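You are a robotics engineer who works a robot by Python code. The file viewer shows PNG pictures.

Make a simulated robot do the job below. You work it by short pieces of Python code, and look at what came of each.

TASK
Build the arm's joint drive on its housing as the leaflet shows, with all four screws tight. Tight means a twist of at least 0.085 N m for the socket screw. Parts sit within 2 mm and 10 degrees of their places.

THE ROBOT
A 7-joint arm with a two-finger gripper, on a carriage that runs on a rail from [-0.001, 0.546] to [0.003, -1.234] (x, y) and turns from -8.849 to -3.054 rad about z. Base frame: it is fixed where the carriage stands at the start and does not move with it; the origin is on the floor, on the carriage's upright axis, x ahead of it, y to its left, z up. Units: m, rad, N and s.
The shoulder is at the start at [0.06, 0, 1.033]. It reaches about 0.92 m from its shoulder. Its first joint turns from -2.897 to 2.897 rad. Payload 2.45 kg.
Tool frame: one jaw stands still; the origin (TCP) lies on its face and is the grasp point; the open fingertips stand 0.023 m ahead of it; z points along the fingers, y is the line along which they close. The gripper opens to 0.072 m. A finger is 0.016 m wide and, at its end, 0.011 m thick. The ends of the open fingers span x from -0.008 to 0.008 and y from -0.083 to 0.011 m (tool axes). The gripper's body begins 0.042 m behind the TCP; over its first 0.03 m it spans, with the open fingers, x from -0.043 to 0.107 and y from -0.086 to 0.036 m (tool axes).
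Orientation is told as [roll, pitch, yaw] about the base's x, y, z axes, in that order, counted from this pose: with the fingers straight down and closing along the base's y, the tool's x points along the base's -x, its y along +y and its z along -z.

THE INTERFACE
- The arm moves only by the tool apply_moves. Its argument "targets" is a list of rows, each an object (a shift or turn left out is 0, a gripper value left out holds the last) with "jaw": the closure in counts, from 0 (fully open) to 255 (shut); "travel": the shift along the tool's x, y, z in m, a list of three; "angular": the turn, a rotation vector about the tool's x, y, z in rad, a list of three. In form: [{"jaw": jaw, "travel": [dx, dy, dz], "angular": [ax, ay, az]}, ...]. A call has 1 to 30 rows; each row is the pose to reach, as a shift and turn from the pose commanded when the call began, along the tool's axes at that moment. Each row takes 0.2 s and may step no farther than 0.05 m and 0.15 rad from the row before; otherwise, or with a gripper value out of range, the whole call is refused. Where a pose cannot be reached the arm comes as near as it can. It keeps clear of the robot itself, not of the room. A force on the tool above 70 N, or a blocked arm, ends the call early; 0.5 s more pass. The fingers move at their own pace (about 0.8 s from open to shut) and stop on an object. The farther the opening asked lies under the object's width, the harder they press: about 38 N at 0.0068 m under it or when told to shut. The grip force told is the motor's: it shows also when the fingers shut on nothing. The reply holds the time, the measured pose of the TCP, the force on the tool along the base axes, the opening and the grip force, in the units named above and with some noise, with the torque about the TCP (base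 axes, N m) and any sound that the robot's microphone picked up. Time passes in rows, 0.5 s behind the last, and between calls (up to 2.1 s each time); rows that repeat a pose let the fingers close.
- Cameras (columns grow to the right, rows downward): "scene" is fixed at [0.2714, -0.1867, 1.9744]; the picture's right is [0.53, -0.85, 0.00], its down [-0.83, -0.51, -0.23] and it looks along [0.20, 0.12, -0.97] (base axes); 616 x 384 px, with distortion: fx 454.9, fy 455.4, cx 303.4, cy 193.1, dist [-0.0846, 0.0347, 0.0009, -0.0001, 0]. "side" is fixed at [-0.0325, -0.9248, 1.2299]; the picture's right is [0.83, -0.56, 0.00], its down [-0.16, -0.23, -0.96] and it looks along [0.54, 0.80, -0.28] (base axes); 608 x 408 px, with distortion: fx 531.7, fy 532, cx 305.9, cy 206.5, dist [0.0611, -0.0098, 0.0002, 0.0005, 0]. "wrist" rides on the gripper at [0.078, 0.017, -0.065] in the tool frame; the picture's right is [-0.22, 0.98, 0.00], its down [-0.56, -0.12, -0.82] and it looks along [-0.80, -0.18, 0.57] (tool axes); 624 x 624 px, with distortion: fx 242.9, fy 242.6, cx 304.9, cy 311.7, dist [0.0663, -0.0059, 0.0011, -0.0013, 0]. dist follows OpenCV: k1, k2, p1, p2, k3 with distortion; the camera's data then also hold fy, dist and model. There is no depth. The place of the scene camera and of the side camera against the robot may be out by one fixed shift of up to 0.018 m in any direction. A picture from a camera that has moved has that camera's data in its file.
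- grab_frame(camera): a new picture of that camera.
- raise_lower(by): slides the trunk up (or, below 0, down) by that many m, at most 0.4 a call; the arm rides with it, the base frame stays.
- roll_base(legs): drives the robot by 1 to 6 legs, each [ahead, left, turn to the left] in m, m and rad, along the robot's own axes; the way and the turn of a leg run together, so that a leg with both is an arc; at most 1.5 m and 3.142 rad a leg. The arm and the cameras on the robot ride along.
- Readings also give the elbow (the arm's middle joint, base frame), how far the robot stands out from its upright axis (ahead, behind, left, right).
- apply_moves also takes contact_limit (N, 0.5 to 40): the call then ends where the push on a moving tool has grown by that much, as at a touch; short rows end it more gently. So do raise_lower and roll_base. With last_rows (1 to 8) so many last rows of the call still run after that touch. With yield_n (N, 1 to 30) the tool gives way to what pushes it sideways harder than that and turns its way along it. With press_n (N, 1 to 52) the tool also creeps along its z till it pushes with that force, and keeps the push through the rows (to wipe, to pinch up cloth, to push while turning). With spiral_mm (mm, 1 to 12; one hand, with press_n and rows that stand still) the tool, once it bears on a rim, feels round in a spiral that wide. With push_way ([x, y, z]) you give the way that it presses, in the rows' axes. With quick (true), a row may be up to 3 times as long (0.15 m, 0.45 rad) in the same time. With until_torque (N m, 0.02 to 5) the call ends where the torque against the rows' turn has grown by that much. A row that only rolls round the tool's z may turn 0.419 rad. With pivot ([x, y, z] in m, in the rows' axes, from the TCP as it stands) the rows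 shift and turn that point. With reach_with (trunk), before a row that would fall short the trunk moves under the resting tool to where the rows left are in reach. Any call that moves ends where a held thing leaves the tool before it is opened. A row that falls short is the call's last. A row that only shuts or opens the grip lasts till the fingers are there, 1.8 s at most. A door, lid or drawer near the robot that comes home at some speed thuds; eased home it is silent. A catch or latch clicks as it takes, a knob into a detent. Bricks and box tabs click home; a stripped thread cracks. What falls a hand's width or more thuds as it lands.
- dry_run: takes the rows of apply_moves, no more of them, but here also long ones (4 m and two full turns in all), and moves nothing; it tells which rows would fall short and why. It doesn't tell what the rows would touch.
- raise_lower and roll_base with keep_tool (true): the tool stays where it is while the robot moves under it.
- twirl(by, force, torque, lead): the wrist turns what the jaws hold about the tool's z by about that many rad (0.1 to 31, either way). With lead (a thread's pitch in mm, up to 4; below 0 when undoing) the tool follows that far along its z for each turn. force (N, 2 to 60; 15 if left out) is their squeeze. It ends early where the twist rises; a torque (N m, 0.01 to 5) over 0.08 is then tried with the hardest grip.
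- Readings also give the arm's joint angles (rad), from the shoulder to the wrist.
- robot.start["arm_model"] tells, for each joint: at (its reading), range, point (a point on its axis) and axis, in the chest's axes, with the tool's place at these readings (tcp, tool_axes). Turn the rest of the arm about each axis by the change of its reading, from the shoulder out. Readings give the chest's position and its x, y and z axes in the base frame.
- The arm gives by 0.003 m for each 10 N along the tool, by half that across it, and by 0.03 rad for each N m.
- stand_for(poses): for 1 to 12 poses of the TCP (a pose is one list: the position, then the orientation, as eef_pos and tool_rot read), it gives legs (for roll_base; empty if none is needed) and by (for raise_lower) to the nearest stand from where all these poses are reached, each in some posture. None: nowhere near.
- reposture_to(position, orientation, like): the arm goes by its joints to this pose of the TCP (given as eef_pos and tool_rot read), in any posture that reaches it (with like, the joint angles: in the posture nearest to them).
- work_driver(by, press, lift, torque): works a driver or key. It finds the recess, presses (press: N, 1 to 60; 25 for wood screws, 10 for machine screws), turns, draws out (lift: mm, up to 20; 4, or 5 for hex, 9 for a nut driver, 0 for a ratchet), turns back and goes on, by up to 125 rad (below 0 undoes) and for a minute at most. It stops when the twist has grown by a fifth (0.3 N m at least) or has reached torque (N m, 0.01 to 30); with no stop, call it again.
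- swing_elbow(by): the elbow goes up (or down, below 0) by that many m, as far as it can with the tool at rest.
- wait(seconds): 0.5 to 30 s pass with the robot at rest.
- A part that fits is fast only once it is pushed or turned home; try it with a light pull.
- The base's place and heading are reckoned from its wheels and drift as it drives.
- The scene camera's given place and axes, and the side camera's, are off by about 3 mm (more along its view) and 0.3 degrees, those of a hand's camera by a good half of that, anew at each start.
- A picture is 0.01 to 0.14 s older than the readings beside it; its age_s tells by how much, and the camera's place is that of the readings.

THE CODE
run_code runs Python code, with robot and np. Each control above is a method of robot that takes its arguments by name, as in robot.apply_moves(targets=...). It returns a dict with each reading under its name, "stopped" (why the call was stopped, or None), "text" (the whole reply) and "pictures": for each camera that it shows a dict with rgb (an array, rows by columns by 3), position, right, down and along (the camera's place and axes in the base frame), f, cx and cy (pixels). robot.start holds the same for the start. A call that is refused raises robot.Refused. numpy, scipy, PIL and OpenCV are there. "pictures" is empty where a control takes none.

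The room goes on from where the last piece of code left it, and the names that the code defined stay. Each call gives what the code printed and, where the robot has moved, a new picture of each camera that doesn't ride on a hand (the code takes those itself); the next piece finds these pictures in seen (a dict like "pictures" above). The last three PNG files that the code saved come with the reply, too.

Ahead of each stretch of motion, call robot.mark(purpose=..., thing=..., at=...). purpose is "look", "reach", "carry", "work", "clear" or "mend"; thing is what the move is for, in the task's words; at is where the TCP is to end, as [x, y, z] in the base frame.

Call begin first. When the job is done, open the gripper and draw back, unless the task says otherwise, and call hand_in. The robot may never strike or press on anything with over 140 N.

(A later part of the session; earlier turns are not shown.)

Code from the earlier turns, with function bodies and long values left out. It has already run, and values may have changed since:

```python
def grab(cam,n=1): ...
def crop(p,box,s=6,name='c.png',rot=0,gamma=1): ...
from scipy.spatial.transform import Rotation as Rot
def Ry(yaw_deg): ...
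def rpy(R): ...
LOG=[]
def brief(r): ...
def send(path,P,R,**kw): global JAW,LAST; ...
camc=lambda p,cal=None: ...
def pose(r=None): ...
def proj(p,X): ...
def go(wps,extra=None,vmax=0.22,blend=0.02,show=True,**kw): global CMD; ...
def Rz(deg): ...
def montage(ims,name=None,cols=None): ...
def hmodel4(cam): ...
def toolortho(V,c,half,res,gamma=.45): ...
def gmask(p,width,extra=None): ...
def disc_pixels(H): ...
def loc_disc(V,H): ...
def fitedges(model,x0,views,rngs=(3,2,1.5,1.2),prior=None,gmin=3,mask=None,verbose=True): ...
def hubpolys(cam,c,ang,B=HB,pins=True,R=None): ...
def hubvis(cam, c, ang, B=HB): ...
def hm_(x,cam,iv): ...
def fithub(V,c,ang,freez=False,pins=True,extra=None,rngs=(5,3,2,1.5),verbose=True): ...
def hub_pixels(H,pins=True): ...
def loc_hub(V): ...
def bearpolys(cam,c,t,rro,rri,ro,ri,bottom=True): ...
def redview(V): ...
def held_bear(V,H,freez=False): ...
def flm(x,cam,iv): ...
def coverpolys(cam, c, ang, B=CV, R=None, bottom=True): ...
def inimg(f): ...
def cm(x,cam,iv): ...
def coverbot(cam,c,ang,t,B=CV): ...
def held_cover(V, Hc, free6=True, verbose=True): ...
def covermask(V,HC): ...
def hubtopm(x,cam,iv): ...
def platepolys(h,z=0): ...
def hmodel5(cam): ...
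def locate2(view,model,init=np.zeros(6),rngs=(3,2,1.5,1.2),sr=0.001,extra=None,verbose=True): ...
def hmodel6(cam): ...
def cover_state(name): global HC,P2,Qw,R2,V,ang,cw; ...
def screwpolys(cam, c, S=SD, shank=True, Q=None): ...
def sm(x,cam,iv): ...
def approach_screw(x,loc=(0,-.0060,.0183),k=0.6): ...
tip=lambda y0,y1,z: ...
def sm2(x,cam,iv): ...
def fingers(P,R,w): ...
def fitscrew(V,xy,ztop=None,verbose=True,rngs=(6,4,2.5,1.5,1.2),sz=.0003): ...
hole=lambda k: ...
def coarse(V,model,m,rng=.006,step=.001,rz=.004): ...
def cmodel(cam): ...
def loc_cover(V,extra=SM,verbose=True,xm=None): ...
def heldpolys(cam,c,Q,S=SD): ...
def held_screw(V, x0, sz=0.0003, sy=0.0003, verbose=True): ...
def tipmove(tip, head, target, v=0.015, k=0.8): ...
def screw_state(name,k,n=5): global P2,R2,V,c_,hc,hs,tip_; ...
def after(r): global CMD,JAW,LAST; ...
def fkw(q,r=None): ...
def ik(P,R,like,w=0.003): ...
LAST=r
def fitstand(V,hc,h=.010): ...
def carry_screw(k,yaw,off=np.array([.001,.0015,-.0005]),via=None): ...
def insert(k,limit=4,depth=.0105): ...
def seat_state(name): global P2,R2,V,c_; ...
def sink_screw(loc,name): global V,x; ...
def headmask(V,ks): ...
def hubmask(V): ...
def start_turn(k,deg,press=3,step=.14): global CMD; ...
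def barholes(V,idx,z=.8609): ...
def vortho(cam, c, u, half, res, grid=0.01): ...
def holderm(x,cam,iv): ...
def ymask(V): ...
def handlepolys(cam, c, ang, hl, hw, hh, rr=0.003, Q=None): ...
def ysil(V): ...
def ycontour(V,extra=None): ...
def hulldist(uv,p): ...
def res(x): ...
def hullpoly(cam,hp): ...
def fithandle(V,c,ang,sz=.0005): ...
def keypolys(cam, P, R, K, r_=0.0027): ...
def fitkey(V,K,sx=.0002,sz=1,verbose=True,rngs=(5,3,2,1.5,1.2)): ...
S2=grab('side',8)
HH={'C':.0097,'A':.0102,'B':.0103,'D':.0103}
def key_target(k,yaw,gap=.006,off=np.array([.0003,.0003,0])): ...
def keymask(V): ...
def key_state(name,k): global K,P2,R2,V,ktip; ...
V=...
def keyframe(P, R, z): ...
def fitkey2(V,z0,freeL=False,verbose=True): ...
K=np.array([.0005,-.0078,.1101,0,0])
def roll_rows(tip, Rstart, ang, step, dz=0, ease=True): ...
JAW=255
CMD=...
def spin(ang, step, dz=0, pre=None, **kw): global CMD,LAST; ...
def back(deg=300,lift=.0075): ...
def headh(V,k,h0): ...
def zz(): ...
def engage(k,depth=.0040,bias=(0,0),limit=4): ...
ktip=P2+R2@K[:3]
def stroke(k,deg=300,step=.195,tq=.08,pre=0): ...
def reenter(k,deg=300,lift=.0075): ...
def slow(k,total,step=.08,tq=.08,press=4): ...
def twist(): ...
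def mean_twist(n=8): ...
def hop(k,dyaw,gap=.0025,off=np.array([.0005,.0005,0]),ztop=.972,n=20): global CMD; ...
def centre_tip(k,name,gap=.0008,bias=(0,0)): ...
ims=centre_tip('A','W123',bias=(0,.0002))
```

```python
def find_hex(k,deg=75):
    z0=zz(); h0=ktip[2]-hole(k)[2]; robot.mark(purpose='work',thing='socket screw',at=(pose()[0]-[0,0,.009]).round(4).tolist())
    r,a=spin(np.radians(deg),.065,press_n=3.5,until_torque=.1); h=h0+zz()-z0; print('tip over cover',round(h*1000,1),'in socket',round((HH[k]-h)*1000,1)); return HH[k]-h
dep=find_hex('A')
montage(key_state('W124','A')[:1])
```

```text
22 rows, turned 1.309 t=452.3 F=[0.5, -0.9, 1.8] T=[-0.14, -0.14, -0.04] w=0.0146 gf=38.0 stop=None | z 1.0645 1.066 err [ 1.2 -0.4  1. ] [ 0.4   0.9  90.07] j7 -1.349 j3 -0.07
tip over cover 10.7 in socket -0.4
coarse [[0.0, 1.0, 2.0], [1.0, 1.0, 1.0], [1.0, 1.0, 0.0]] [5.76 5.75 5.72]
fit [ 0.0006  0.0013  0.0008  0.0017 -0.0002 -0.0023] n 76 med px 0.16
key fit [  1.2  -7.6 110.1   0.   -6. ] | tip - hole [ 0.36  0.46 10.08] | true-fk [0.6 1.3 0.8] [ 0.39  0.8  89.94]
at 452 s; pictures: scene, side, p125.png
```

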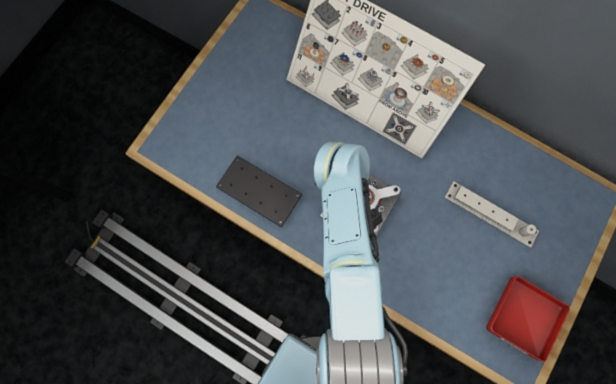

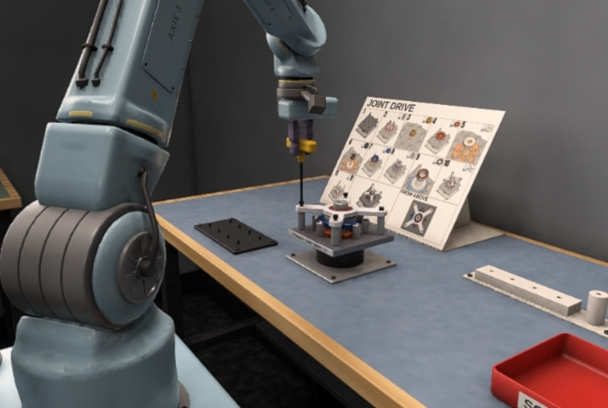

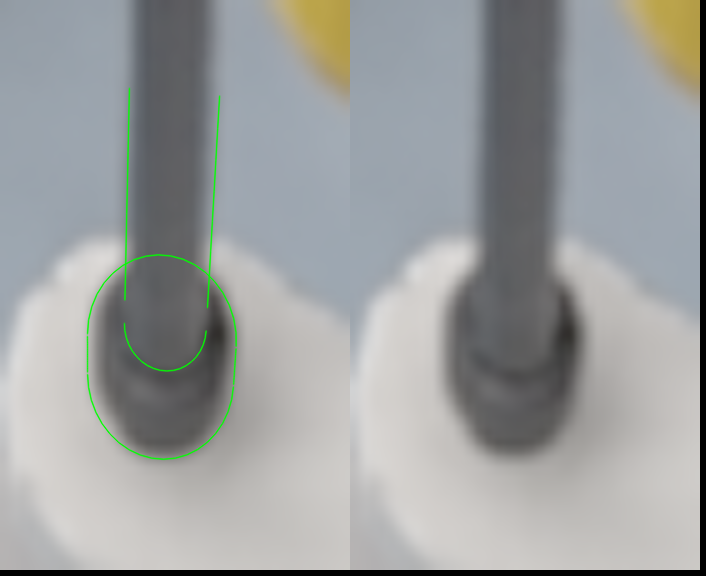

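```python
def spin2(ang,step,lat=(0,0),**kw):
    # like spin, with a sideways shift (base axes) made in the first rows
    global CMD,LAST
    C,Rc=CMD; n=max(1,int(np.ceil(abs(ang)/step))); w=np.r_[.45,np.ones(n-1),.55] if n>2 else np.ones(n); s=np.cumsum(w)/w.sum(); l=Rc.T@np.r_[lat,0]
    rows=[{'travel':(l*min(1,(i+1)/2)).tolist(),'angular':[0,0,float(ang*u)]} for i,u in enumerate(s)]
    r=robot.apply_moves(targets=rows,pivot=K[:3].tolist(),**kw); LAST=r; LOG.append(r['text']); Pn,Rn=pose()
    if r['stopped']: CMD=(Pn,Rn); a=(rpy(Rc)[2]-rpy(Rn)[2])%360*np.pi/180
    else:
        a=ang; Rr=Rc@Rot.from_rotvec([0,0,a]).as_matrix(); p=C+Rc@K[:3]+np.r_[lat,0]-Rr@K[:3]; p[2]=Pn[2]-.001; CMD=(p,Rr)
    print(len(rows),'rows, turned',round(a,3),brief(r),'| z',round(Pn[2],4),LAST['eef_pos'][2],'err',((Pn-CMD[0])*1000).round(1),rpy(Rn).round(2),'j7',r['joint angles'][6],'j3',r['joint angles'][2]); return r,a
z0=zz(); h0=ktip[2]-hole('A')[2]
r,a=spin2(np.radians(135),.1,lat=(.0006,-.0006),press_n=6,until_torque=.1); print('tip over cover',round((h0+zz()-z0)*1000,1))
ims=key_state('W125','A'); print(headh(V,'A',.010)*1000); montage(ims[:1])
```

```text
25 rows, turned 2.356 t=457.8 F=[-0.2, -0.3, 5.8] T=[-0.06, 0.07, 0.0] w=0.0146 gf=38.0 stop=None | z 1.0644 1.0653 err [ 0.3 -1.   1. ] [ -0.48   0.06 -44.93] j7 0.716 j3 -0.6
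tip over cover 9.7
coarse [[1.0, 1.0, 0.0], [1.0, 0.0, -1.0], [1.0, 1.0, 1.0]] [6.24 6.14 6.08]
fit [ 0.0004  0.0012  0.0003  0.0006 -0.0013 -0.0018] n 83 med px 0.17
key fit [  1.2  -7.6 110.1  -0.   -4.6] | tip - hole [0.06 0.2  9.52] | true-fk [0.4 1.2 0.3] [ -0.41   0.03 -45.04]
[8.8489 0.0028 0.0014 4.9354]
at 458 s; pictures: scene, side, p126.png
```

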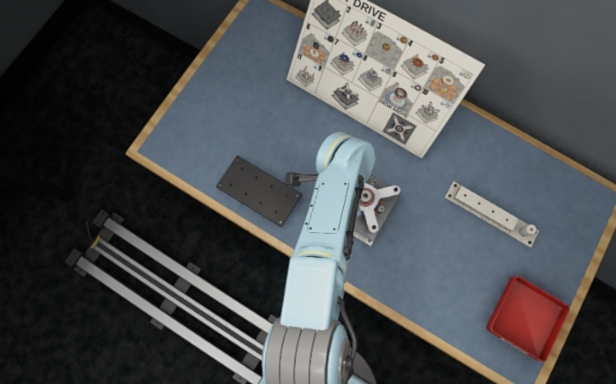

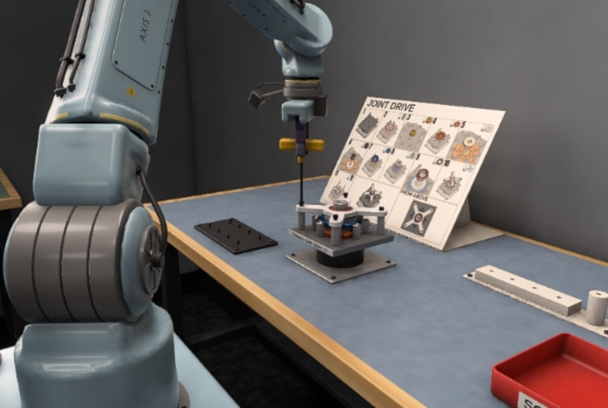

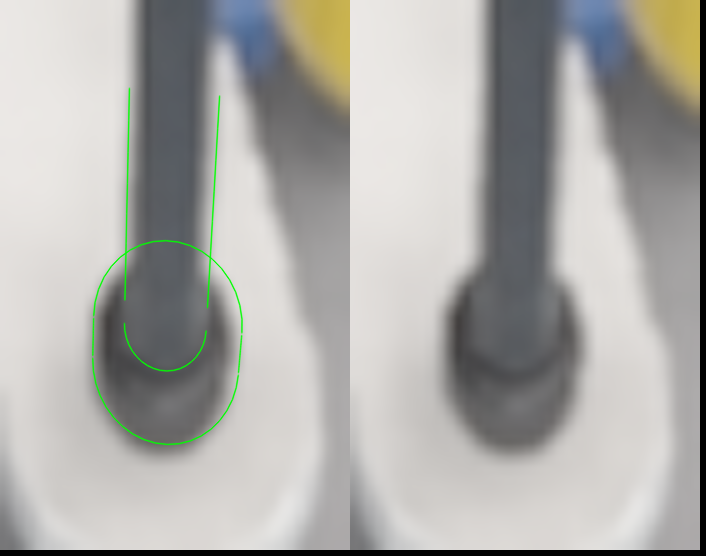

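```python
z0=zz(); h0=ktip[2]-hole('A')[2]
r,a=spin2(np.radians(120),.13,press_n=6,until_torque=.1); h1=h0+zz()-z0; print('tip over cover',round(h1*1000,1))
HH['A']=.0103-330/360*.001
C,Rc=CMD; CMD=(C-[0,0,.0005],Rc)
r,a=back(330,.0065)
ims=key_state('W126','A'); print(headh(V,'A',HH['A'])*1000); montage(ims[:1])
```

```text
18 rows, turned 2.094 t=461.9 F=[-0.3, 1.3, 6.0] T=[0.11, 0.08, 0.03] w=0.0146 gf=38.0 stop=None | z 1.0644 1.0658 err [-0.4 -0.5  1. ] [   0.18   -0.26 -164.86] j7 2.384 j3 -1.201
tip over cover 9.8
24 rows, turned -5.76 t=467.3 F=[0.2, -0.6, -0.7] T=[0.0, -0.02, 0.0] w=0.0146 gf=37.6 stop=None | z 1.068 1.0672 err [ 1.4 -0.3 -1.4] [  0.5   -0.07 164.88] j7 -2.519 j3 0.3
coarse [[1.0, 1.0, 2.0], [1.0, 1.0, 1.0], [1.0, 1.0, 3.0]] [5.96 5.94 5.83]
fit [ 0.0007  0.0006  0.0004  0.0003 -0.0001 -0.0027] n 66 med px 0.15
key fit [  1.3  -7.6 110.1  -0.   -5.7] | tip - hole [ 1.63  0.04 13.13] | true-fk [0.7 0.7 0.4] [  0.48  -0.07 164.73]
[8.6322 0.0008 0.0014 4.42  ]
at 467 s; pictures: scene, side, p127.png
```

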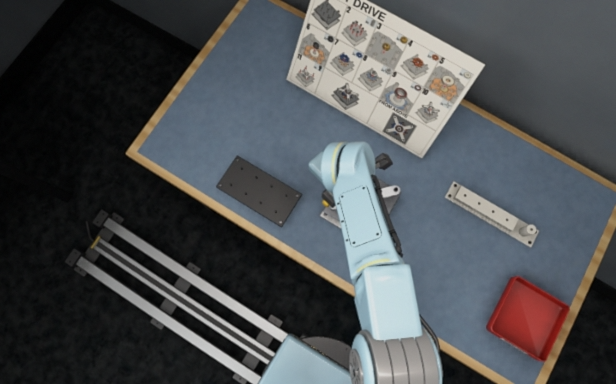

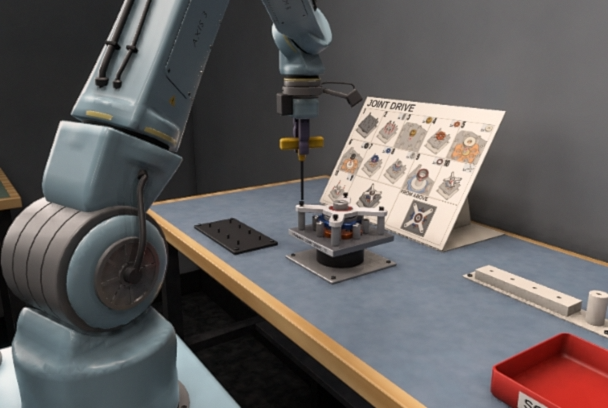

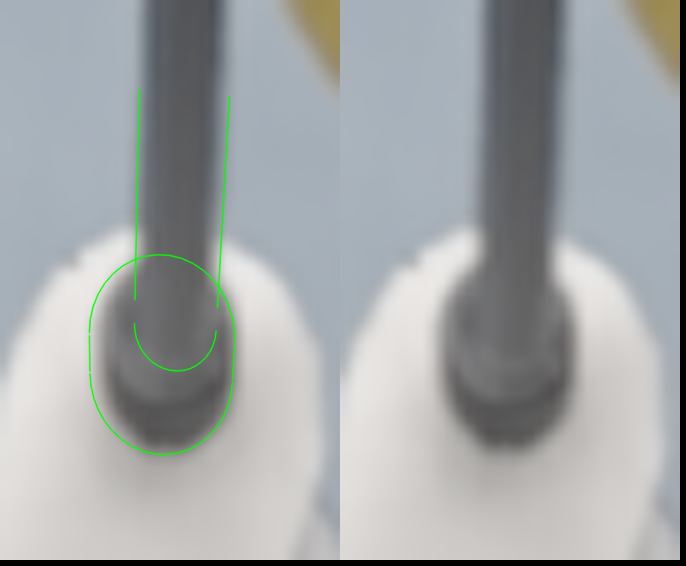

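```python
ims=centre_tip('A','W127',gap=.0006,bias=(.0002,.0004))
e=(ktip-hole('A'))[:2]-[0,.0003]; print(e*1000)
def plunge(k,e):
    C=CMD[0]; z0=zz(); h0=ktip[2]-hole(k)[2]; l=np.r_[-e*(.9 if np.linalg.norm(e)>.0004 else 0),0]; dz=h0-HH[k]+.0040
    r=go([{'p':C+l+[0,0,-.0003],'v':.005,'b':.0002},{'p':C+l-[0,0,dz],'v':.009}],contact_limit=4); h=h0+zz()-z0; print('tip over cover',round(h*1000,1),'in socket',round((HH[k]-h)*1000,1)); return r,HH[k]-h
r,dep=plunge('A',e)
ims+=key_state('W128','A'); montage([ims[0],ims[2]])
```

```text
3 rows t=468.2 F=[-0.3, 0.3, 0.1] T=[0.01, 0.01, 0.01] w=0.0146 gf=37.8 stop=None | at [ 0.4841 -0.1477  1.066 ] [  0.46  -0.02 164.93] err mm [-0.17  0.22 -0.24]
coarse [[0.0, 0.0, 0.0], [0.0, 0.0, -1.0], [0.0, 0.0, 1.0]] [5.89 5.88 5.73]
fit [ 0.0004  0.0004  0.0001 -0.0002  0.0001 -0.0032] n 61 med px 0.18
key fit [  1.5  -7.5 110.1  -0.   -3.6] | tip - hole [-1.54  0.62 10.82] | true-fk [0.4 0.4 0.1] [  0.47  -0.02 164.75]
[-1.5405  0.317 ]
5 rows t=469.7 F=[0.0, 0.6, 0.3] T=[0.02, 0.03, 0.02] w=0.0146 gf=38.2 stop=stopped in row 5: the force on the tool changed by as much as was asked; the commanded pose now lies on the row's line, as far along as the tool got | at [ 0.4858 -0.1482  1.0642] [  0.5   -0.06 164.89] err mm [0.1  0.01 3.35]
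tip over cover 8.7 in socket 0.7
coarse [[0.0, 1.0, 0.0], [0.0, 1.0, -1.0], [0.0, 1.0, 1.0]] [5.87 5.79 5.77]
fit [ 0.0005  0.0008  0.0006  0.0003  0.0001 -0.0022] n 63 med px 0.18
key fit [  1.9  -7.3 110.1  -0.   -2.3] | tip - hole [0.1  0.59 9.48] | true-fk [0.5 0.8 0.6] [  0.48  -0.07 164.77]
at 470 s; pictures: scene, side, p128.png
```

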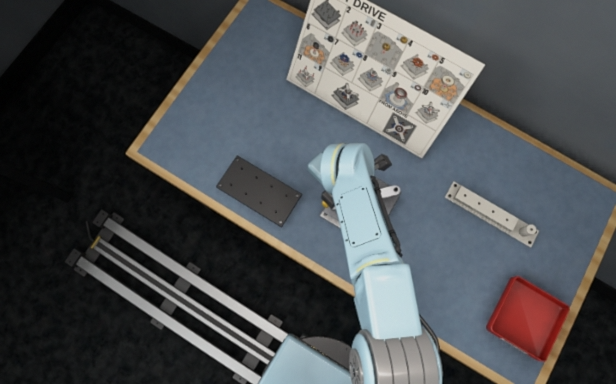

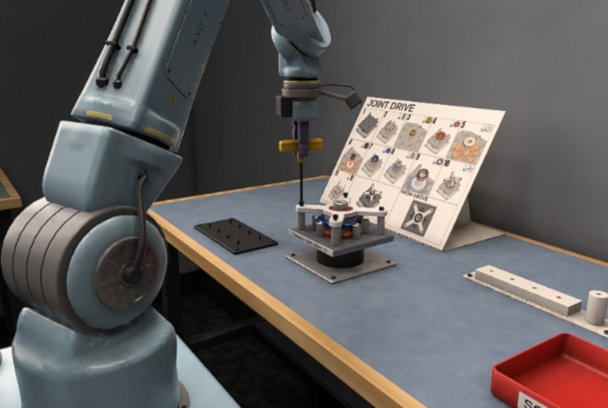

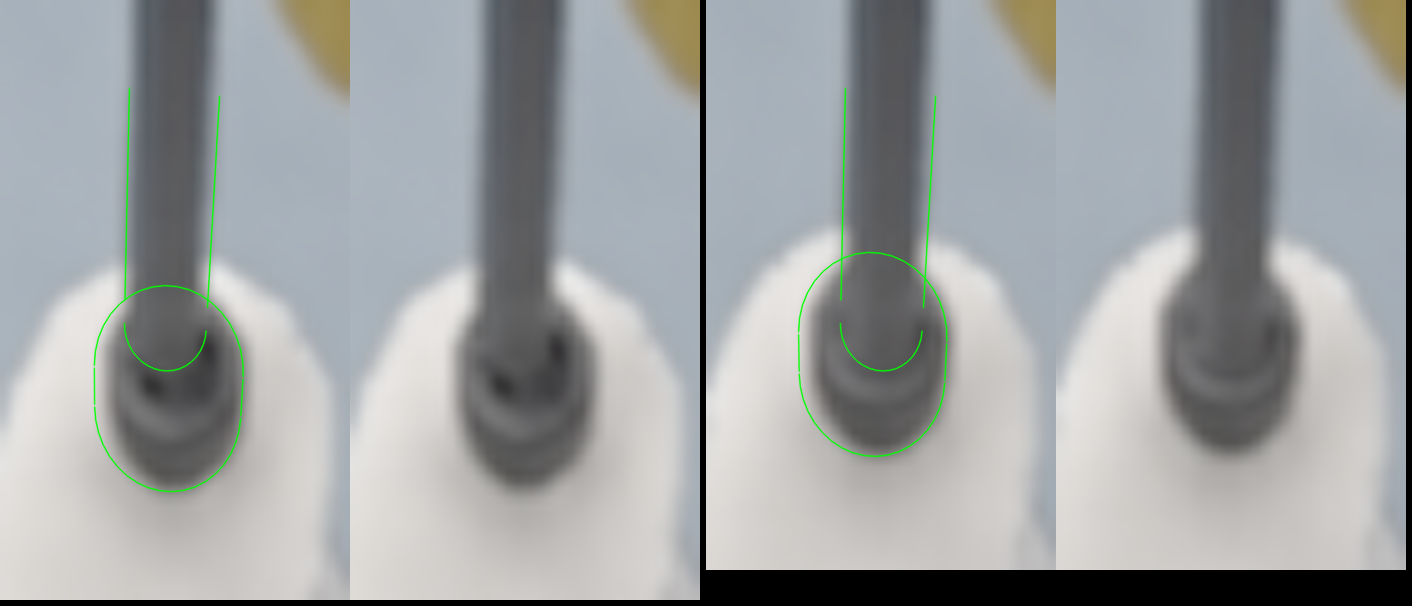

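```python
S3=grab('side',16); S_ref=S2
def sidecrop(S,k,s=16):
    cs=camc(S); uv=proj(cs,np.array([hole(k)+[0,0,.006]]))[0]; b=(int(uv[0])-10,int(uv[1])-12,int(uv[0])+10,int(uv[1])+10); return crop(cs,b,s,None,gamma=.8),b
ims=[sidecrop(S,k)[0] for k in 'AC' for S in(S_ref,S3)]; montage(ims)
for k in 'AC':
    b=sidecrop(S3,k)[1]
    for S in(S_ref,S3):
        g=S['rgb'][b[1]:b[3],b[0]:b[2]].astype(float).mean(2); print(k); print(g[6:17,5:15].round().astype(int))
```

```text
A
[[117 116 115 114 115 116 117 118 118 117]
 [117 117 116 116 117 117 117 117 116 116]
 [115 115 116 116 116 118 116 116 118 117]
 [118 119 117 101  85  96  84  94 114 119]
 [121 121 111  69  40  41  37  63 106 121]
 [124 123 111  58  21  19  23  54 103 120]
 [121 119 115  76  33  20  29  67 110 126]
 [131 143 161 142  70  21  55 127 165 178]
 [190 220 224 188  98  44  84 177 217 229]
 [218 236 236 211 154 127 139 188 222 236]
 [200 214 218 222 214 211 210 212 218 228]]
A
[[115 115 115 104  54  15  54 109 118 116]
 [116 116 115 105  54  15  53 108 116 115]
 [114 114 114 105  55  15  54 109 117 116]
 [117 116 116 102  52  15  52 106 118 117]
 [119 118 111  72  31  14  29  66 105 119]
 [121 120 111  64  29  22  21  50  99 118]
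 [118 115 108  59  20  14  18  53 105 121]
 [129 137 136  90  32   7  26  83 146 161]
 [186 219 215 158  74  33  54 121 179 200]
 [211 230 222 179 131 118 120 145 177 195]
 [190 196 191 195 197 199 195 186 185 191]]
C
[[110 110 130 183 224 231 230 229 230 230]
 [129 132 128 171 218 231 231 231 230 230]
 [159 156 158 195 222 226 226 232 232 230]
 [162 162 193 188 170 158 166 208 228 232]
 [169 199 209 121  73  63  70 118 190 228]
 [202 228 216  98  24  23  21  74 176 227]
 [228 234 217 103  26  25  20  83 190 230]
 [235 236 223 137  52  20  36 118 210 232]
 [237 236 232 188  91  35  81 178 216 220]
 [239 237 229 191 130 118 133 185 210 206]
 [228 227 225 209 203 211 211 215 209 194]]
C
[[107 108 128 181 221 229 228 228 228 229]
 [126 130 125 168 214 227 228 228 228 228]
 [156 152 155 196 225 229 228 228 228 229]
 [159 158 196 226 231 230 229 229 228 229]
 [166 196 225 226 225 225 225 227 230 229]
 [200 225 222 169 157 165 170 194 223 230]
 [226 232 214 109  64  75  80 122 199 228]
 [233 233 213  96  25  30  28  85 188 228]
 [234 231 202  92  31  32  30  86 187 220]
 [235 233 206 134 111 109 106 133 201 210]
 [226 226 218 203 200 197 191 196 207 195]]
at 470 s; pictures: p129.png
```

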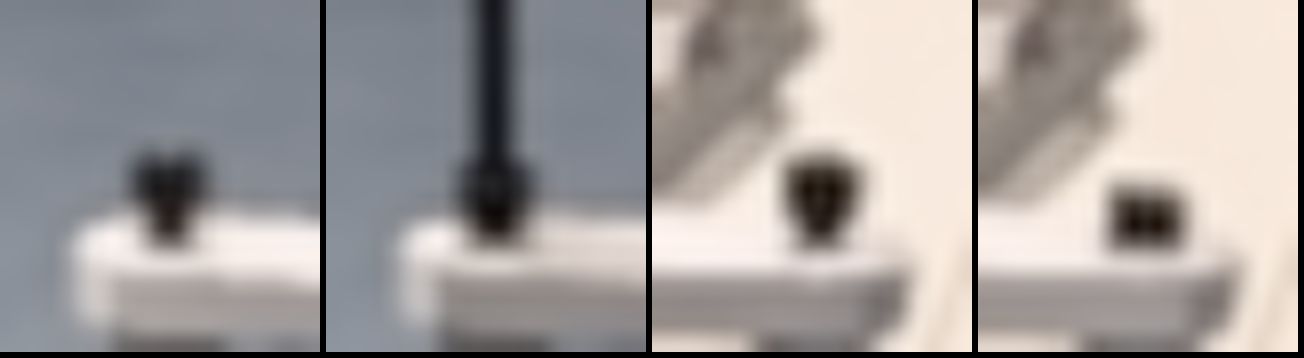

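```python
z0=zz(); h0=ktip[2]-hole('A')[2]
r,a=stroke('A',330,step=.215,pre=.0025); h1=h0+zz()-z0; print('tip over cover',round(h1*1000,1),'head',HH['A']*1000)
montage(key_state('W129','A')[:1])
```

```text
29 rows, turned 5.76 t=475.8 F=[-1.3, -1.4, 6.6] T=[0.02, 0.16, -0.02] w=0.0146 gf=37.9 stop=None | z 1.065 1.0625 err [-0.1 -0.6  4.2] [   0.06   -0.43 -164.87] j7 2.402 j3 -1.173
tip over cover 9.2 head 8.466666666666667
coarse [[1.0, 1.0, -2.0], [1.0, 1.0, -1.0], [1.0, 1.0, -3.0]] [6.32 6.28 6.1 ]
fit [ 0.0012  0.0009 -0.0012 -0.0004 -0.0005 -0.0022] n 76 med px 0.13
key fit [  1.9  -7.3 110.1  -0.   -2.6] | tip - hole [0.19 0.56 8.58] | true-fk [ 1.2  1.  -1.2] [   0.09   -0.41 -164.99]
at 476 s; pictures: scene, side, p130.png
```

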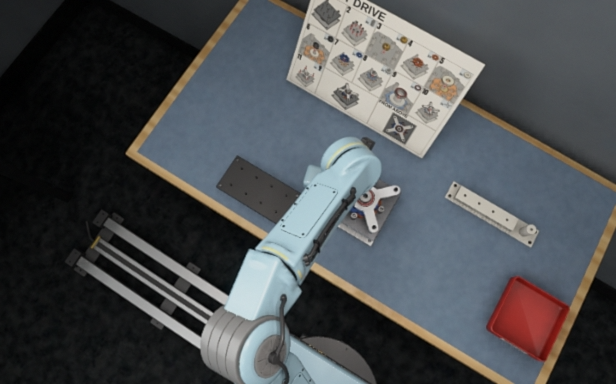

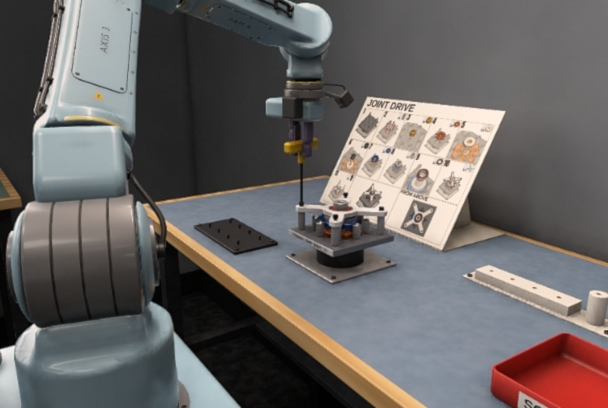

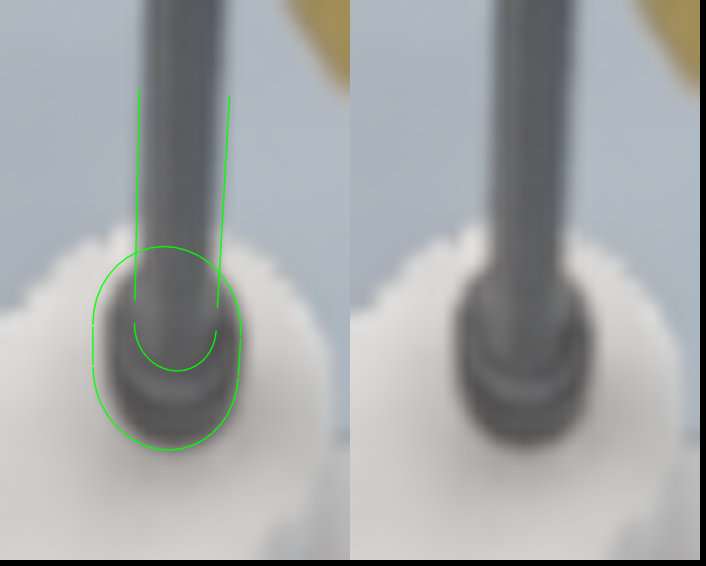

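```python
def side_head(k,S=None):
    # head's top over the cover, by matching a blurred model of head and shank in the side picture's dark blob
    S=S or grab('side',12); cs=camc(S); uv=proj(cs,np.array([hole(k)+[0,0,.006]]))[0]; b=(int(uv[0])-10,int(uv[1])-12,int(uv[0])+10,int(uv[1])+10)
    return crop(cs,b,16,None,gamma=.8)
def reenter(k,deg,lift=.0075,extra=0.0):
    z0=zz(); c0=CMD[0][2]; back(deg,lift); C=CMD[0]
    r=go([{'p':np.r_[C[:2],c0-extra],'v':.011}],contact_limit=4); print('z against before mm',round((zz()-z0)*1000,1)); return r,zz()-z0
ia=side_head('A')
r,dz=reenter('A',315,lift=.0085,extra=.0008)
ims=key_state('W130','A'); montage([ims[0],ia,side_head('A')])
```

```text
23 rows, turned -5.498 t=480.7 F=[-0.4, 0.3, -0.5] T=[0.02, 0.0, -0.01] w=0.0146 gf=37.3 stop=None | z 1.0701 1.0697 err [ 0.3 -0.7  0.9] [  0.26  -0.29 150.22] j7 -2.278 j3 0.271
5 rows t=482.0 F=[-0.2, 0.9, -0.1] T=[-0.01, -0.03, 0.06] w=0.0146 gf=38.1 stop=stopped in row 4: the force on the tool changed by as much as was asked; the commanded pose now lies on the row's line, as far along as the tool got | at [ 0.4851 -0.1484  1.0665] [  0.21  -0.19 150.06] err mm [ 1.24 -1.22  6.6 ]
z against before mm 2.4
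coarse [[1.0, 1.0, -2.0], [1.0, 1.0, -1.0], [1.0, 1.0, -3.0]] [6.13 6.06 6.05]
fit [ 0.001   0.0006 -0.0013 -0.0004 -0.0001 -0.003 ] n 57 med px 0.17
key fit [  1.7  -7.4 110.1  -0.   -2.7] | tip - hole [ 1.63 -0.25  9.99] | true-fk [ 1.   0.6 -1.3] [  0.22  -0.18 149.89]
at 482 s; pictures: scene, side, p131.png
```

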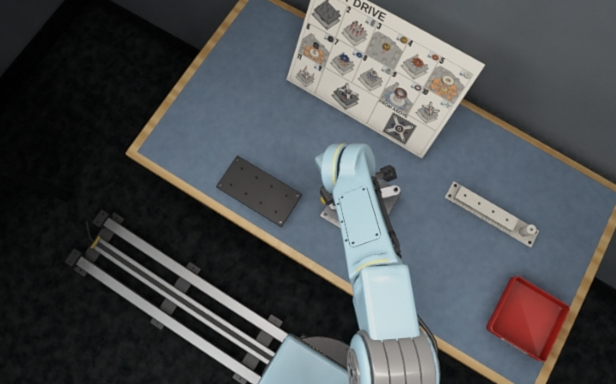

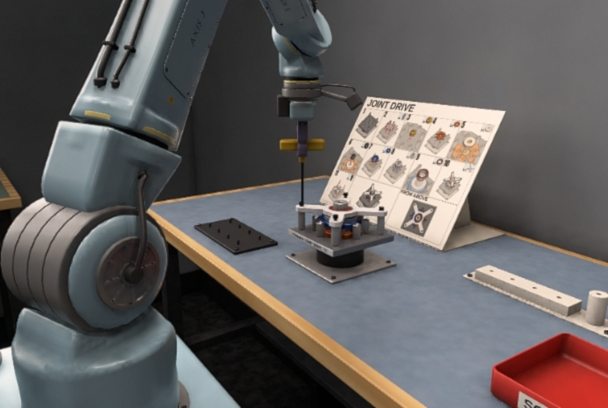

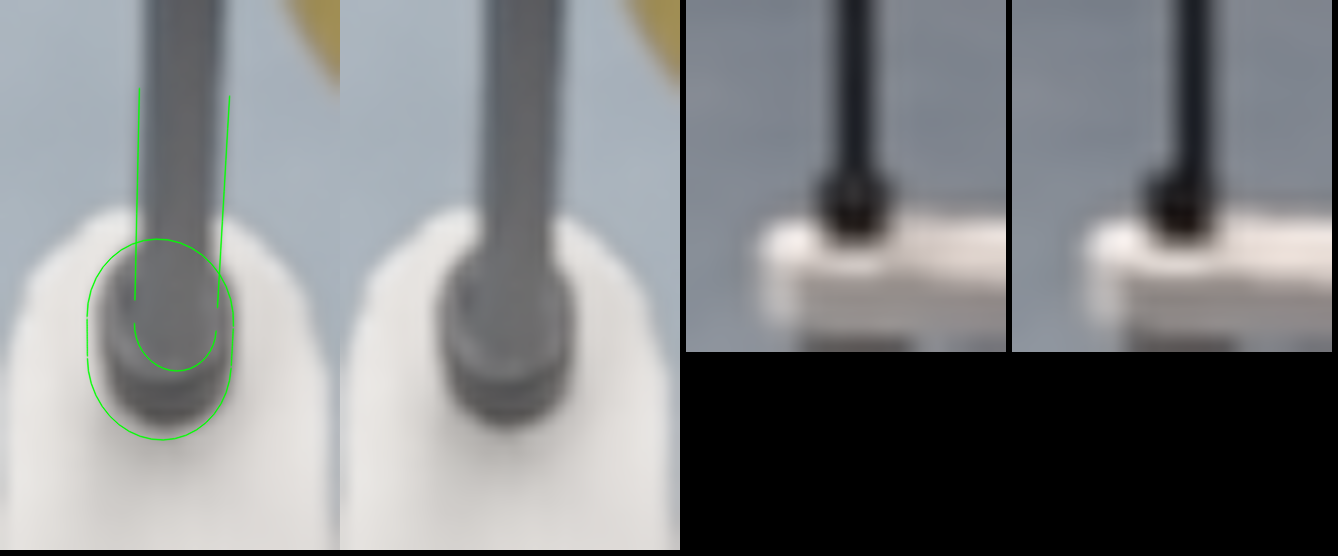

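```python
HB_={'A':np.array([.0001,.0004]),'B':np.zeros(2),'C':np.zeros(2),'D':np.zeros(2)}
e=(ktip-hole('A'))[:2]-HB_['A']
r,dep=plunge('A',e*.9)
ims=key_state('W131','A'); montage([ims[0],side_head('A')])
```

```text
5 rows t=483.4 F=[2.0, -0.5, 1.3] T=[-0.05, -0.14, -0.04] w=0.0146 gf=38.2 stop=None | at [ 0.4831 -0.1476  1.062 ] [  0.39   0.01 149.99] err mm [ 0.4  -0.92  1.  ]
tip over cover 5.1 in socket 3.4
coarse [[1.0, 1.0, -1.0], [1.0, 1.0, 0.0], [1.0, 1.0, -2.0]] [6.2  6.17 6.11]
fit [ 0.0014  0.001   0.0007 -0.0004  0.     -0.0028] n 53 med px 0.15
key fit [  1.1  -7.7 110.1  -0.   -6. ] | tip - hole [0.04 0.5  7.45] | true-fk [1.4 1.  0.7] [  0.41   0.03 149.83]
at 483 s; pictures: scene, side, p132.png
```

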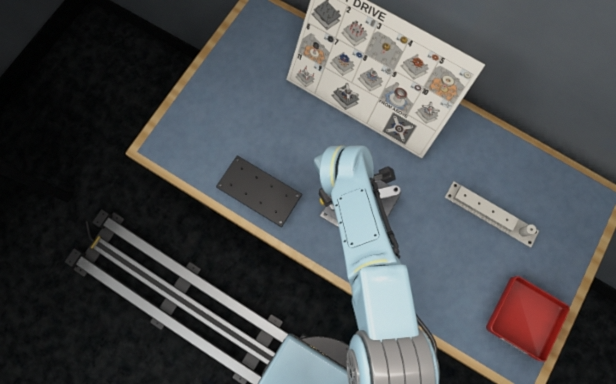

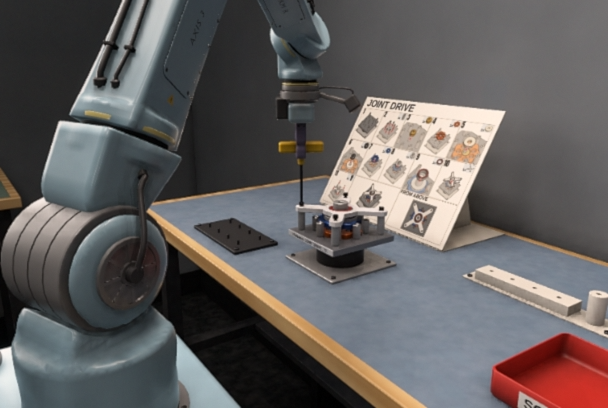

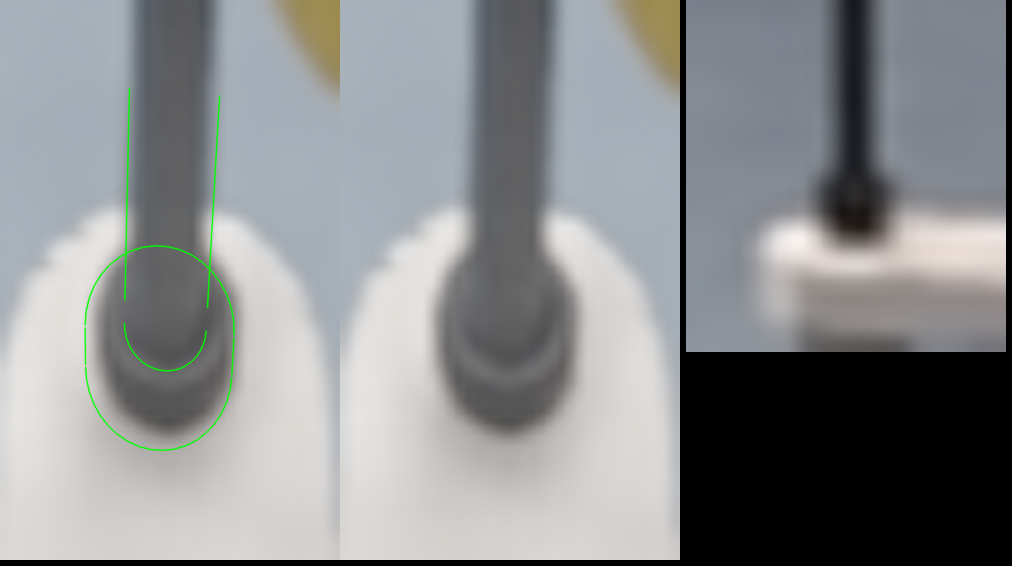

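```python
def back_hover(k,deg,name,lift=.0075,hover=.0048):
    # lift out, swing back, and end sinking to just over the head
    global CMD,LAST
    C,Rc=CMD; ang=-np.radians(deg); n=int(np.ceil(abs(ang)/.29)); w=np.r_[.45,np.ones(n-1),.55]; s=np.cumsum(w)/w.sum()
    rows=[{'travel':[0,0,-lift*f]} for f in(.45,.9)]+[{'travel':[0,0,-lift],'angular':[0,0,float(ang*u)]} for u in s]+[{'travel':[0,0,float(-lift+(lift-hover)*f)],'angular':[0,0,float(ang)]} for f in(.5,1)]
    r=robot.apply_moves(targets=rows,pivot=K[:3].tolist(),quick=True); LAST=r; LOG.append(r['text'])
    Rr=Rc@Rot.from_rotvec([0,0,ang]).as_matrix(); CMD=(C+Rc@K[:3]-Rc[:,2]*hover-Rr@K[:3],Rr); print(brief(r),'z',zz(),rpy(pose()[1]).round(2),'j7',r['joint angles'][6])
    return key_state(name,k)
r,a=stroke('A',300,pre=.0003); zin=zz()
ims=back_hover('A',300,'W132'); print('above the in-socket height mm',(zz()-zin)*1000); montage([ims[0],side_head('A')])
```

```text
29 rows, turned 5.236 t=490.2 F=[2.0, -0.9, 0.4] T=[-0.09, -0.27, -0.03] w=0.0146 gf=37.1 stop=None | z 1.0615 1.0604 err [-0.5 -0.3  1.6] [   0.57   -0.35 -149.69] j7 2.239 j3 -1.063
t=495.4 F=[-0.2, 0.1, 0.3] T=[0.0, -0.01, 0.0] w=0.0146 gf=37.9 stop=None z 1.0649225644429787 [  0.06  -0.19 149.81] j7 -2.264
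coarse [[1.0, 1.0, 0.0], [1.0, 1.0, -1.0], [1.0, 1.0, 1.0]] [5.96 5.91 5.91]
fit [ 0.0007  0.0007 -0.0007 -0.0004 -0.0002 -0.0029] n 54 med px 0.12
key fit [  2.5  -6.8 110.1  -0.    1.9] | tip - hole [0.1  0.75 9.79] | true-fk [ 0.7  0.7 -0.7] [  0.07  -0.17 149.65]
above the in-socket height mm 3.972929250415813
at 495 s; pictures: scene, side, p133.png
```

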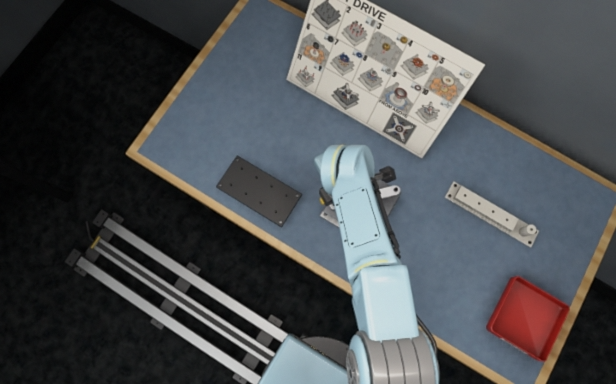

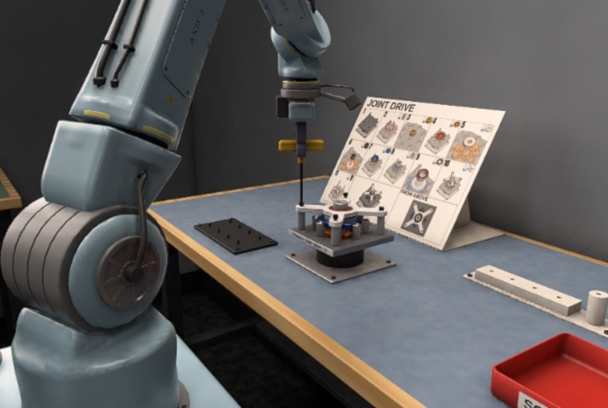

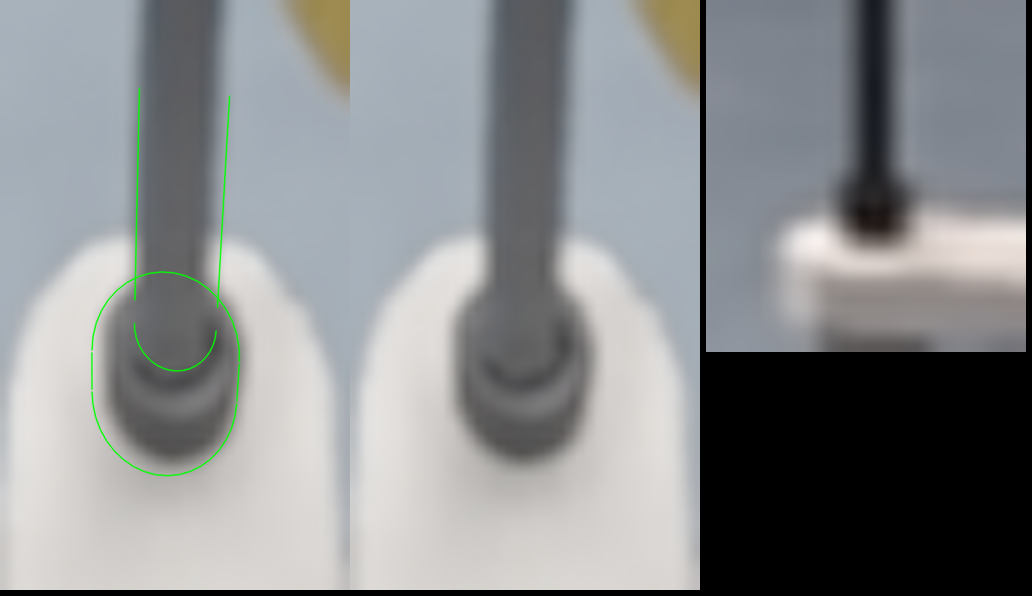

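```python
def set_in(k,down=.0052):
    e=(ktip-hole(k))[:2]-HB_[k]; C=CMD[0]; z0=zz(); l=np.r_[-e*(.8 if np.linalg.norm(e)>.0004 else 0),0]
    r=go([{'p':C+l+[0,0,-.0006],'v':.006,'b':.0002},{'p':C+l-[0,0,down],'v':.010}],contact_limit=4.5); print('went down mm',round((z0-zz())*1000,1)); return r,z0-zz()
r,d_=set_in('A')
if d_>.003:
    r,a=stroke('A',300,pre=.0010 if r['stopped'] else .0002); zin=zz()
    if not r['stopped']:
        ims=back_hover('A',300,'W133'); print('above the in-socket height mm',(zz()-zin)*1000,HH['A']); montage([ims[0],side_head('A')])
```

```text
3 rows t=496.8 F=[0.8, -0.5, 1.2] T=[-0.05, -0.07, -0.03] w=0.0146 gf=37.6 stop=stopped in row 3: the force on the tool changed by as much as was asked; the commanded pose now lies on the row's line, as far along as the tool got | at [ 0.4837 -0.1475  1.0617] [  0.35   0.16 150.1 ] err mm [ 1.   -0.86  2.24]
went down mm 4.1
29 rows, turned 5.236 t=503.1 F=[1.4, -1.3, -0.6] T=[-0.13, -0.22, 0.01] w=0.0146 gf=37.7 stop=None | z 1.0611 1.0592 err [-0.4 -0.7  1.3] [   0.42   -0.08 -149.95] j7 2.234 j3 -1.073
t=507.9 F=[-0.6, 0.8, -0.6] T=[-0.04, -0.02, 0.02] w=0.0146 gf=37.4 stop=None z 1.065418654567004 [  0.18   0.08 149.88] j7 -2.251
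coarse [[1.0, 1.0, -3.0], [2.0, 0.0, 1.0], [1.0, 1.0, -4.0]] [6.08 6.07 6.04]
fit [ 0.0017 -0.     -0.0001 -0.0001 -0.0003 -0.0009] n 50 med px 0.16
key fit [  1.6  -7.2 110.1  -0.   -1.2] | tip - hole [ 0.02  1.02 10.65] | true-fk [ 1.7 -0.  -0.2] [  0.18   0.1  149.83]
above the in-socket height mm 5.246018135462549 0.0068000000000000005
at 508 s; pictures: scene, side, p134.png
```

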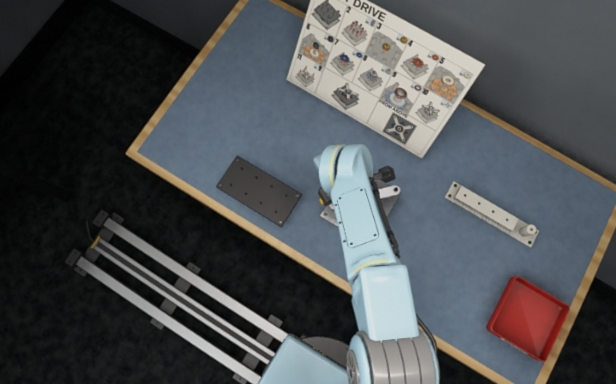

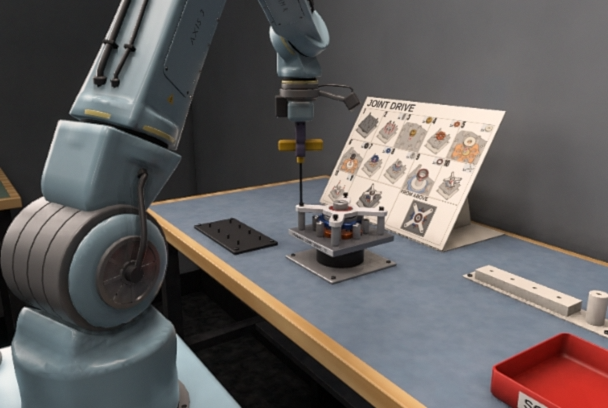

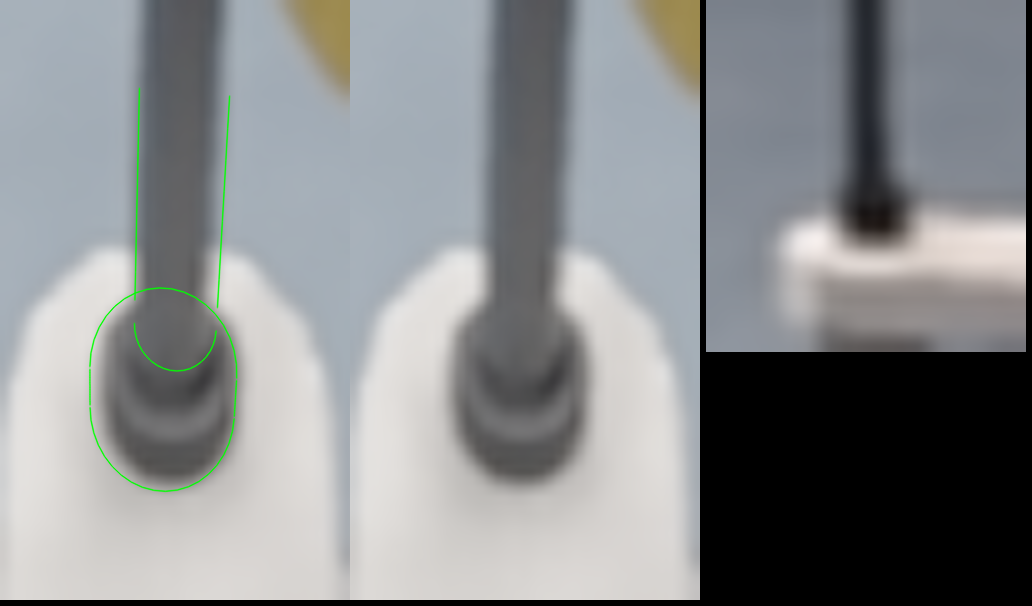

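```python
def tighten(k):
    for i in range(6):
        r,a=spin(.2 if i==0 else .07,.025,dz=.0008 if i==0 else 0,until_torque=.24 if i==0 else .15); print('   twist',round(twist(),3))
        if r['stopped'] or twist()>.16: break
    return mean_twist(2)
r,d_=set_in('A',.0058)
if d_>.0035:
    r,done=slow('A',np.radians(300),step=.092); print(done,HH['A'])
    if r['stopped']: tighten('A')
montage([side_head('A')])
```

```text
4 rows t=509.3 F=[0.2, 0.9, 0.2] T=[-0.01, -0.03, 0.03] w=0.0146 gf=37.7 stop=stopped in row 4: the force on the tool changed by as much as was asked; the commanded pose now lies on the row's line, as far along as the tool got | at [ 0.4821 -0.1471  1.0623] [  0.26   0.37 150.13] err mm [-0.63  0.08  3.47]
went down mm 3.4
at 509 s; pictures: scene, side, p135.png
```

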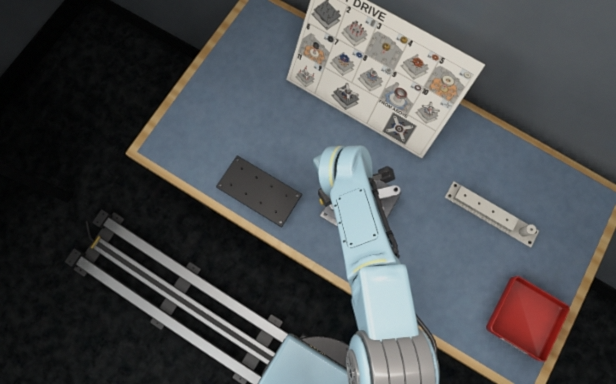

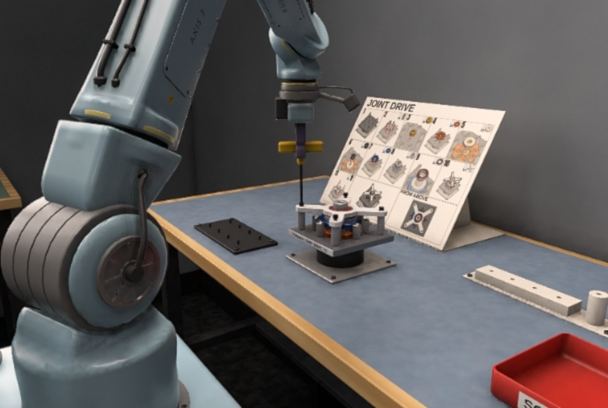

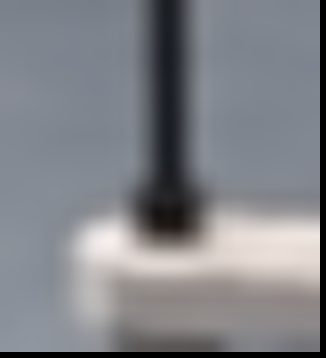

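```python
ims=key_state('W134','A'); e=(ktip-hole('A'))[:2]-HB_['A']; print(e*1000); montage(ims[:1])
if np.linalg.norm(e)<.0008:
    z0=zz(); r,done=slow('A',np.radians(300),step=.092,press=5); print(done,HH['A'],'sank',(z0-zz())*1000)
```

```text
coarse [[2.0, 1.0, 1.0], [2.0, 1.0, 0.0], [2.0, 1.0, 2.0]] [6.33 6.31 6.25]
fit [ 0.0019  0.0009 -0.0001 -0.0005 -0.0002 -0.0031] n 53 med px 0.12
key fit [  1.8  -7.2 110.1  -0.   -0.5] | tip - hole [0.29 0.82 7.04] | true-fk [ 1.9  0.9 -0.1] [  0.28   0.39 149.96]
[0.1941 0.4192]
30 rows, turned 1.597 t=513.6 F=[0.3, 0.6, -0.1] T=[-0.01, -0.02, 0.05] w=0.0146 gf=37.3 stop=stopped in row 19: the torque grew by the amount asked; the commanded pose is now the measured one | z 1.0613 1.06 err [ 1.8 -1.2  1.5] [ 0.07  0.26 58.48] j7 -0.787 j3 -0.052
stopped in row 19: the torque grew by the amount asked; the commanded pose is now the measured one
1.597238947047863 0.006545791526278439 sank 1.3105897105281095
at 514 s; pictures: scene, side, p136.png
```

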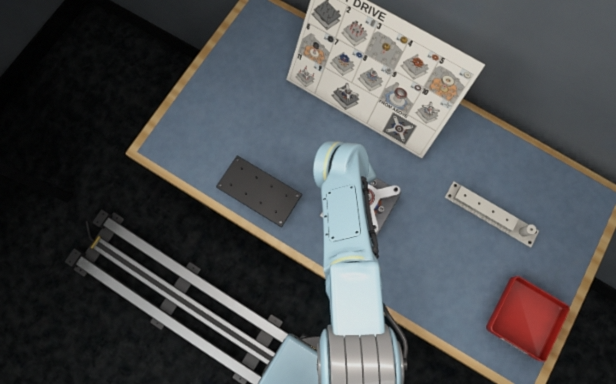

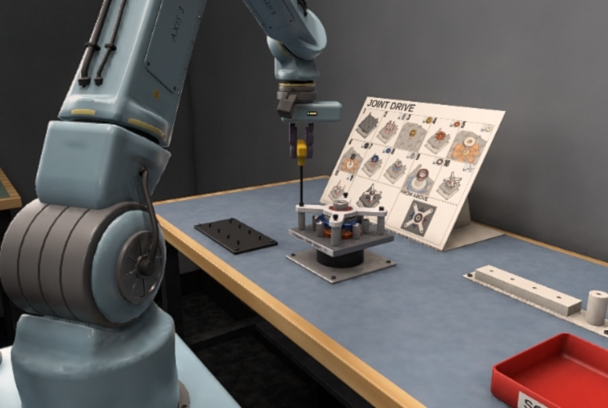

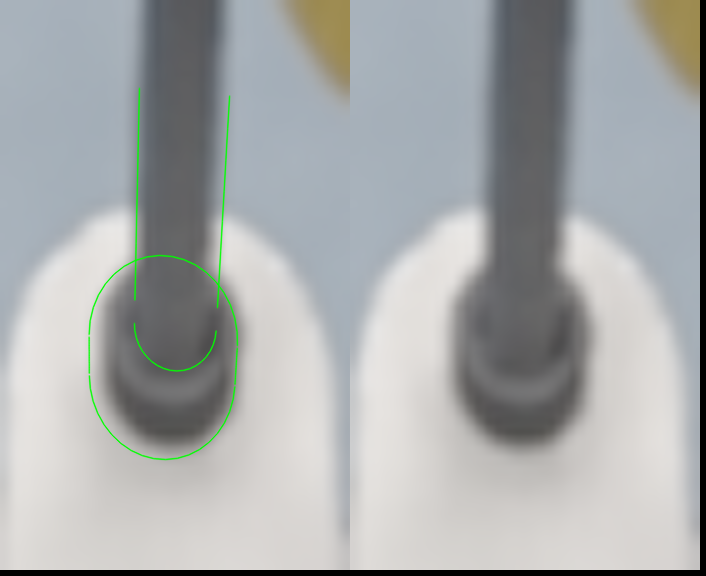

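```python
def tighten(k,first=.16):
    z0=zz(); r=go([{'p':CMD[0]-[0,0,.003],'v':.006}],contact_limit=5); print('sank',round((z0-zz())*1000,1),'z',zz())
    for i in range(7):
        r,a=spin(first if i==0 else .07,.025,dz=.0008 if i==0 else 0,until_torque=.22 if i==0 else .15); print('   twist',round(twist(),3))
        if r['stopped'] or twist()>.165: break
    return mean_twist(2)
tighten('A'); montage([side_head('A')])
```

```text
3 rows t=514.9 F=[0.6, -0.1, -0.2] T=[0.02, -0.04, 0.0] w=0.0146 gf=38.8 stop=stopped in row 3: the force on the tool changed by as much as was asked; the commanded pose now lies on the row's line, as far along as the tool got | at [ 0.4826 -0.1372  1.0608] [ 0.11  0.32 58.56] err mm [ 1.18 -1.11  4.  ]
sank 0.3 z 1.0603635064790504
8 rows, turned 0.16 t=518.0 F=[-0.8, -0.1, -0.3] T=[0.01, -0.01, 0.18] w=0.0146 gf=37.9 stop=None | z 1.0608 1.0585 err [ 0.9 -1.7  1.7] [ 0.12  0.24 49.71] j7 -0.649 j3 -0.084
   twist 0.185
   Tz [0.11, 0.08] F [0.  0.  0.4] twist 0.094
at 519 s; pictures: scene, side, p137.png
```

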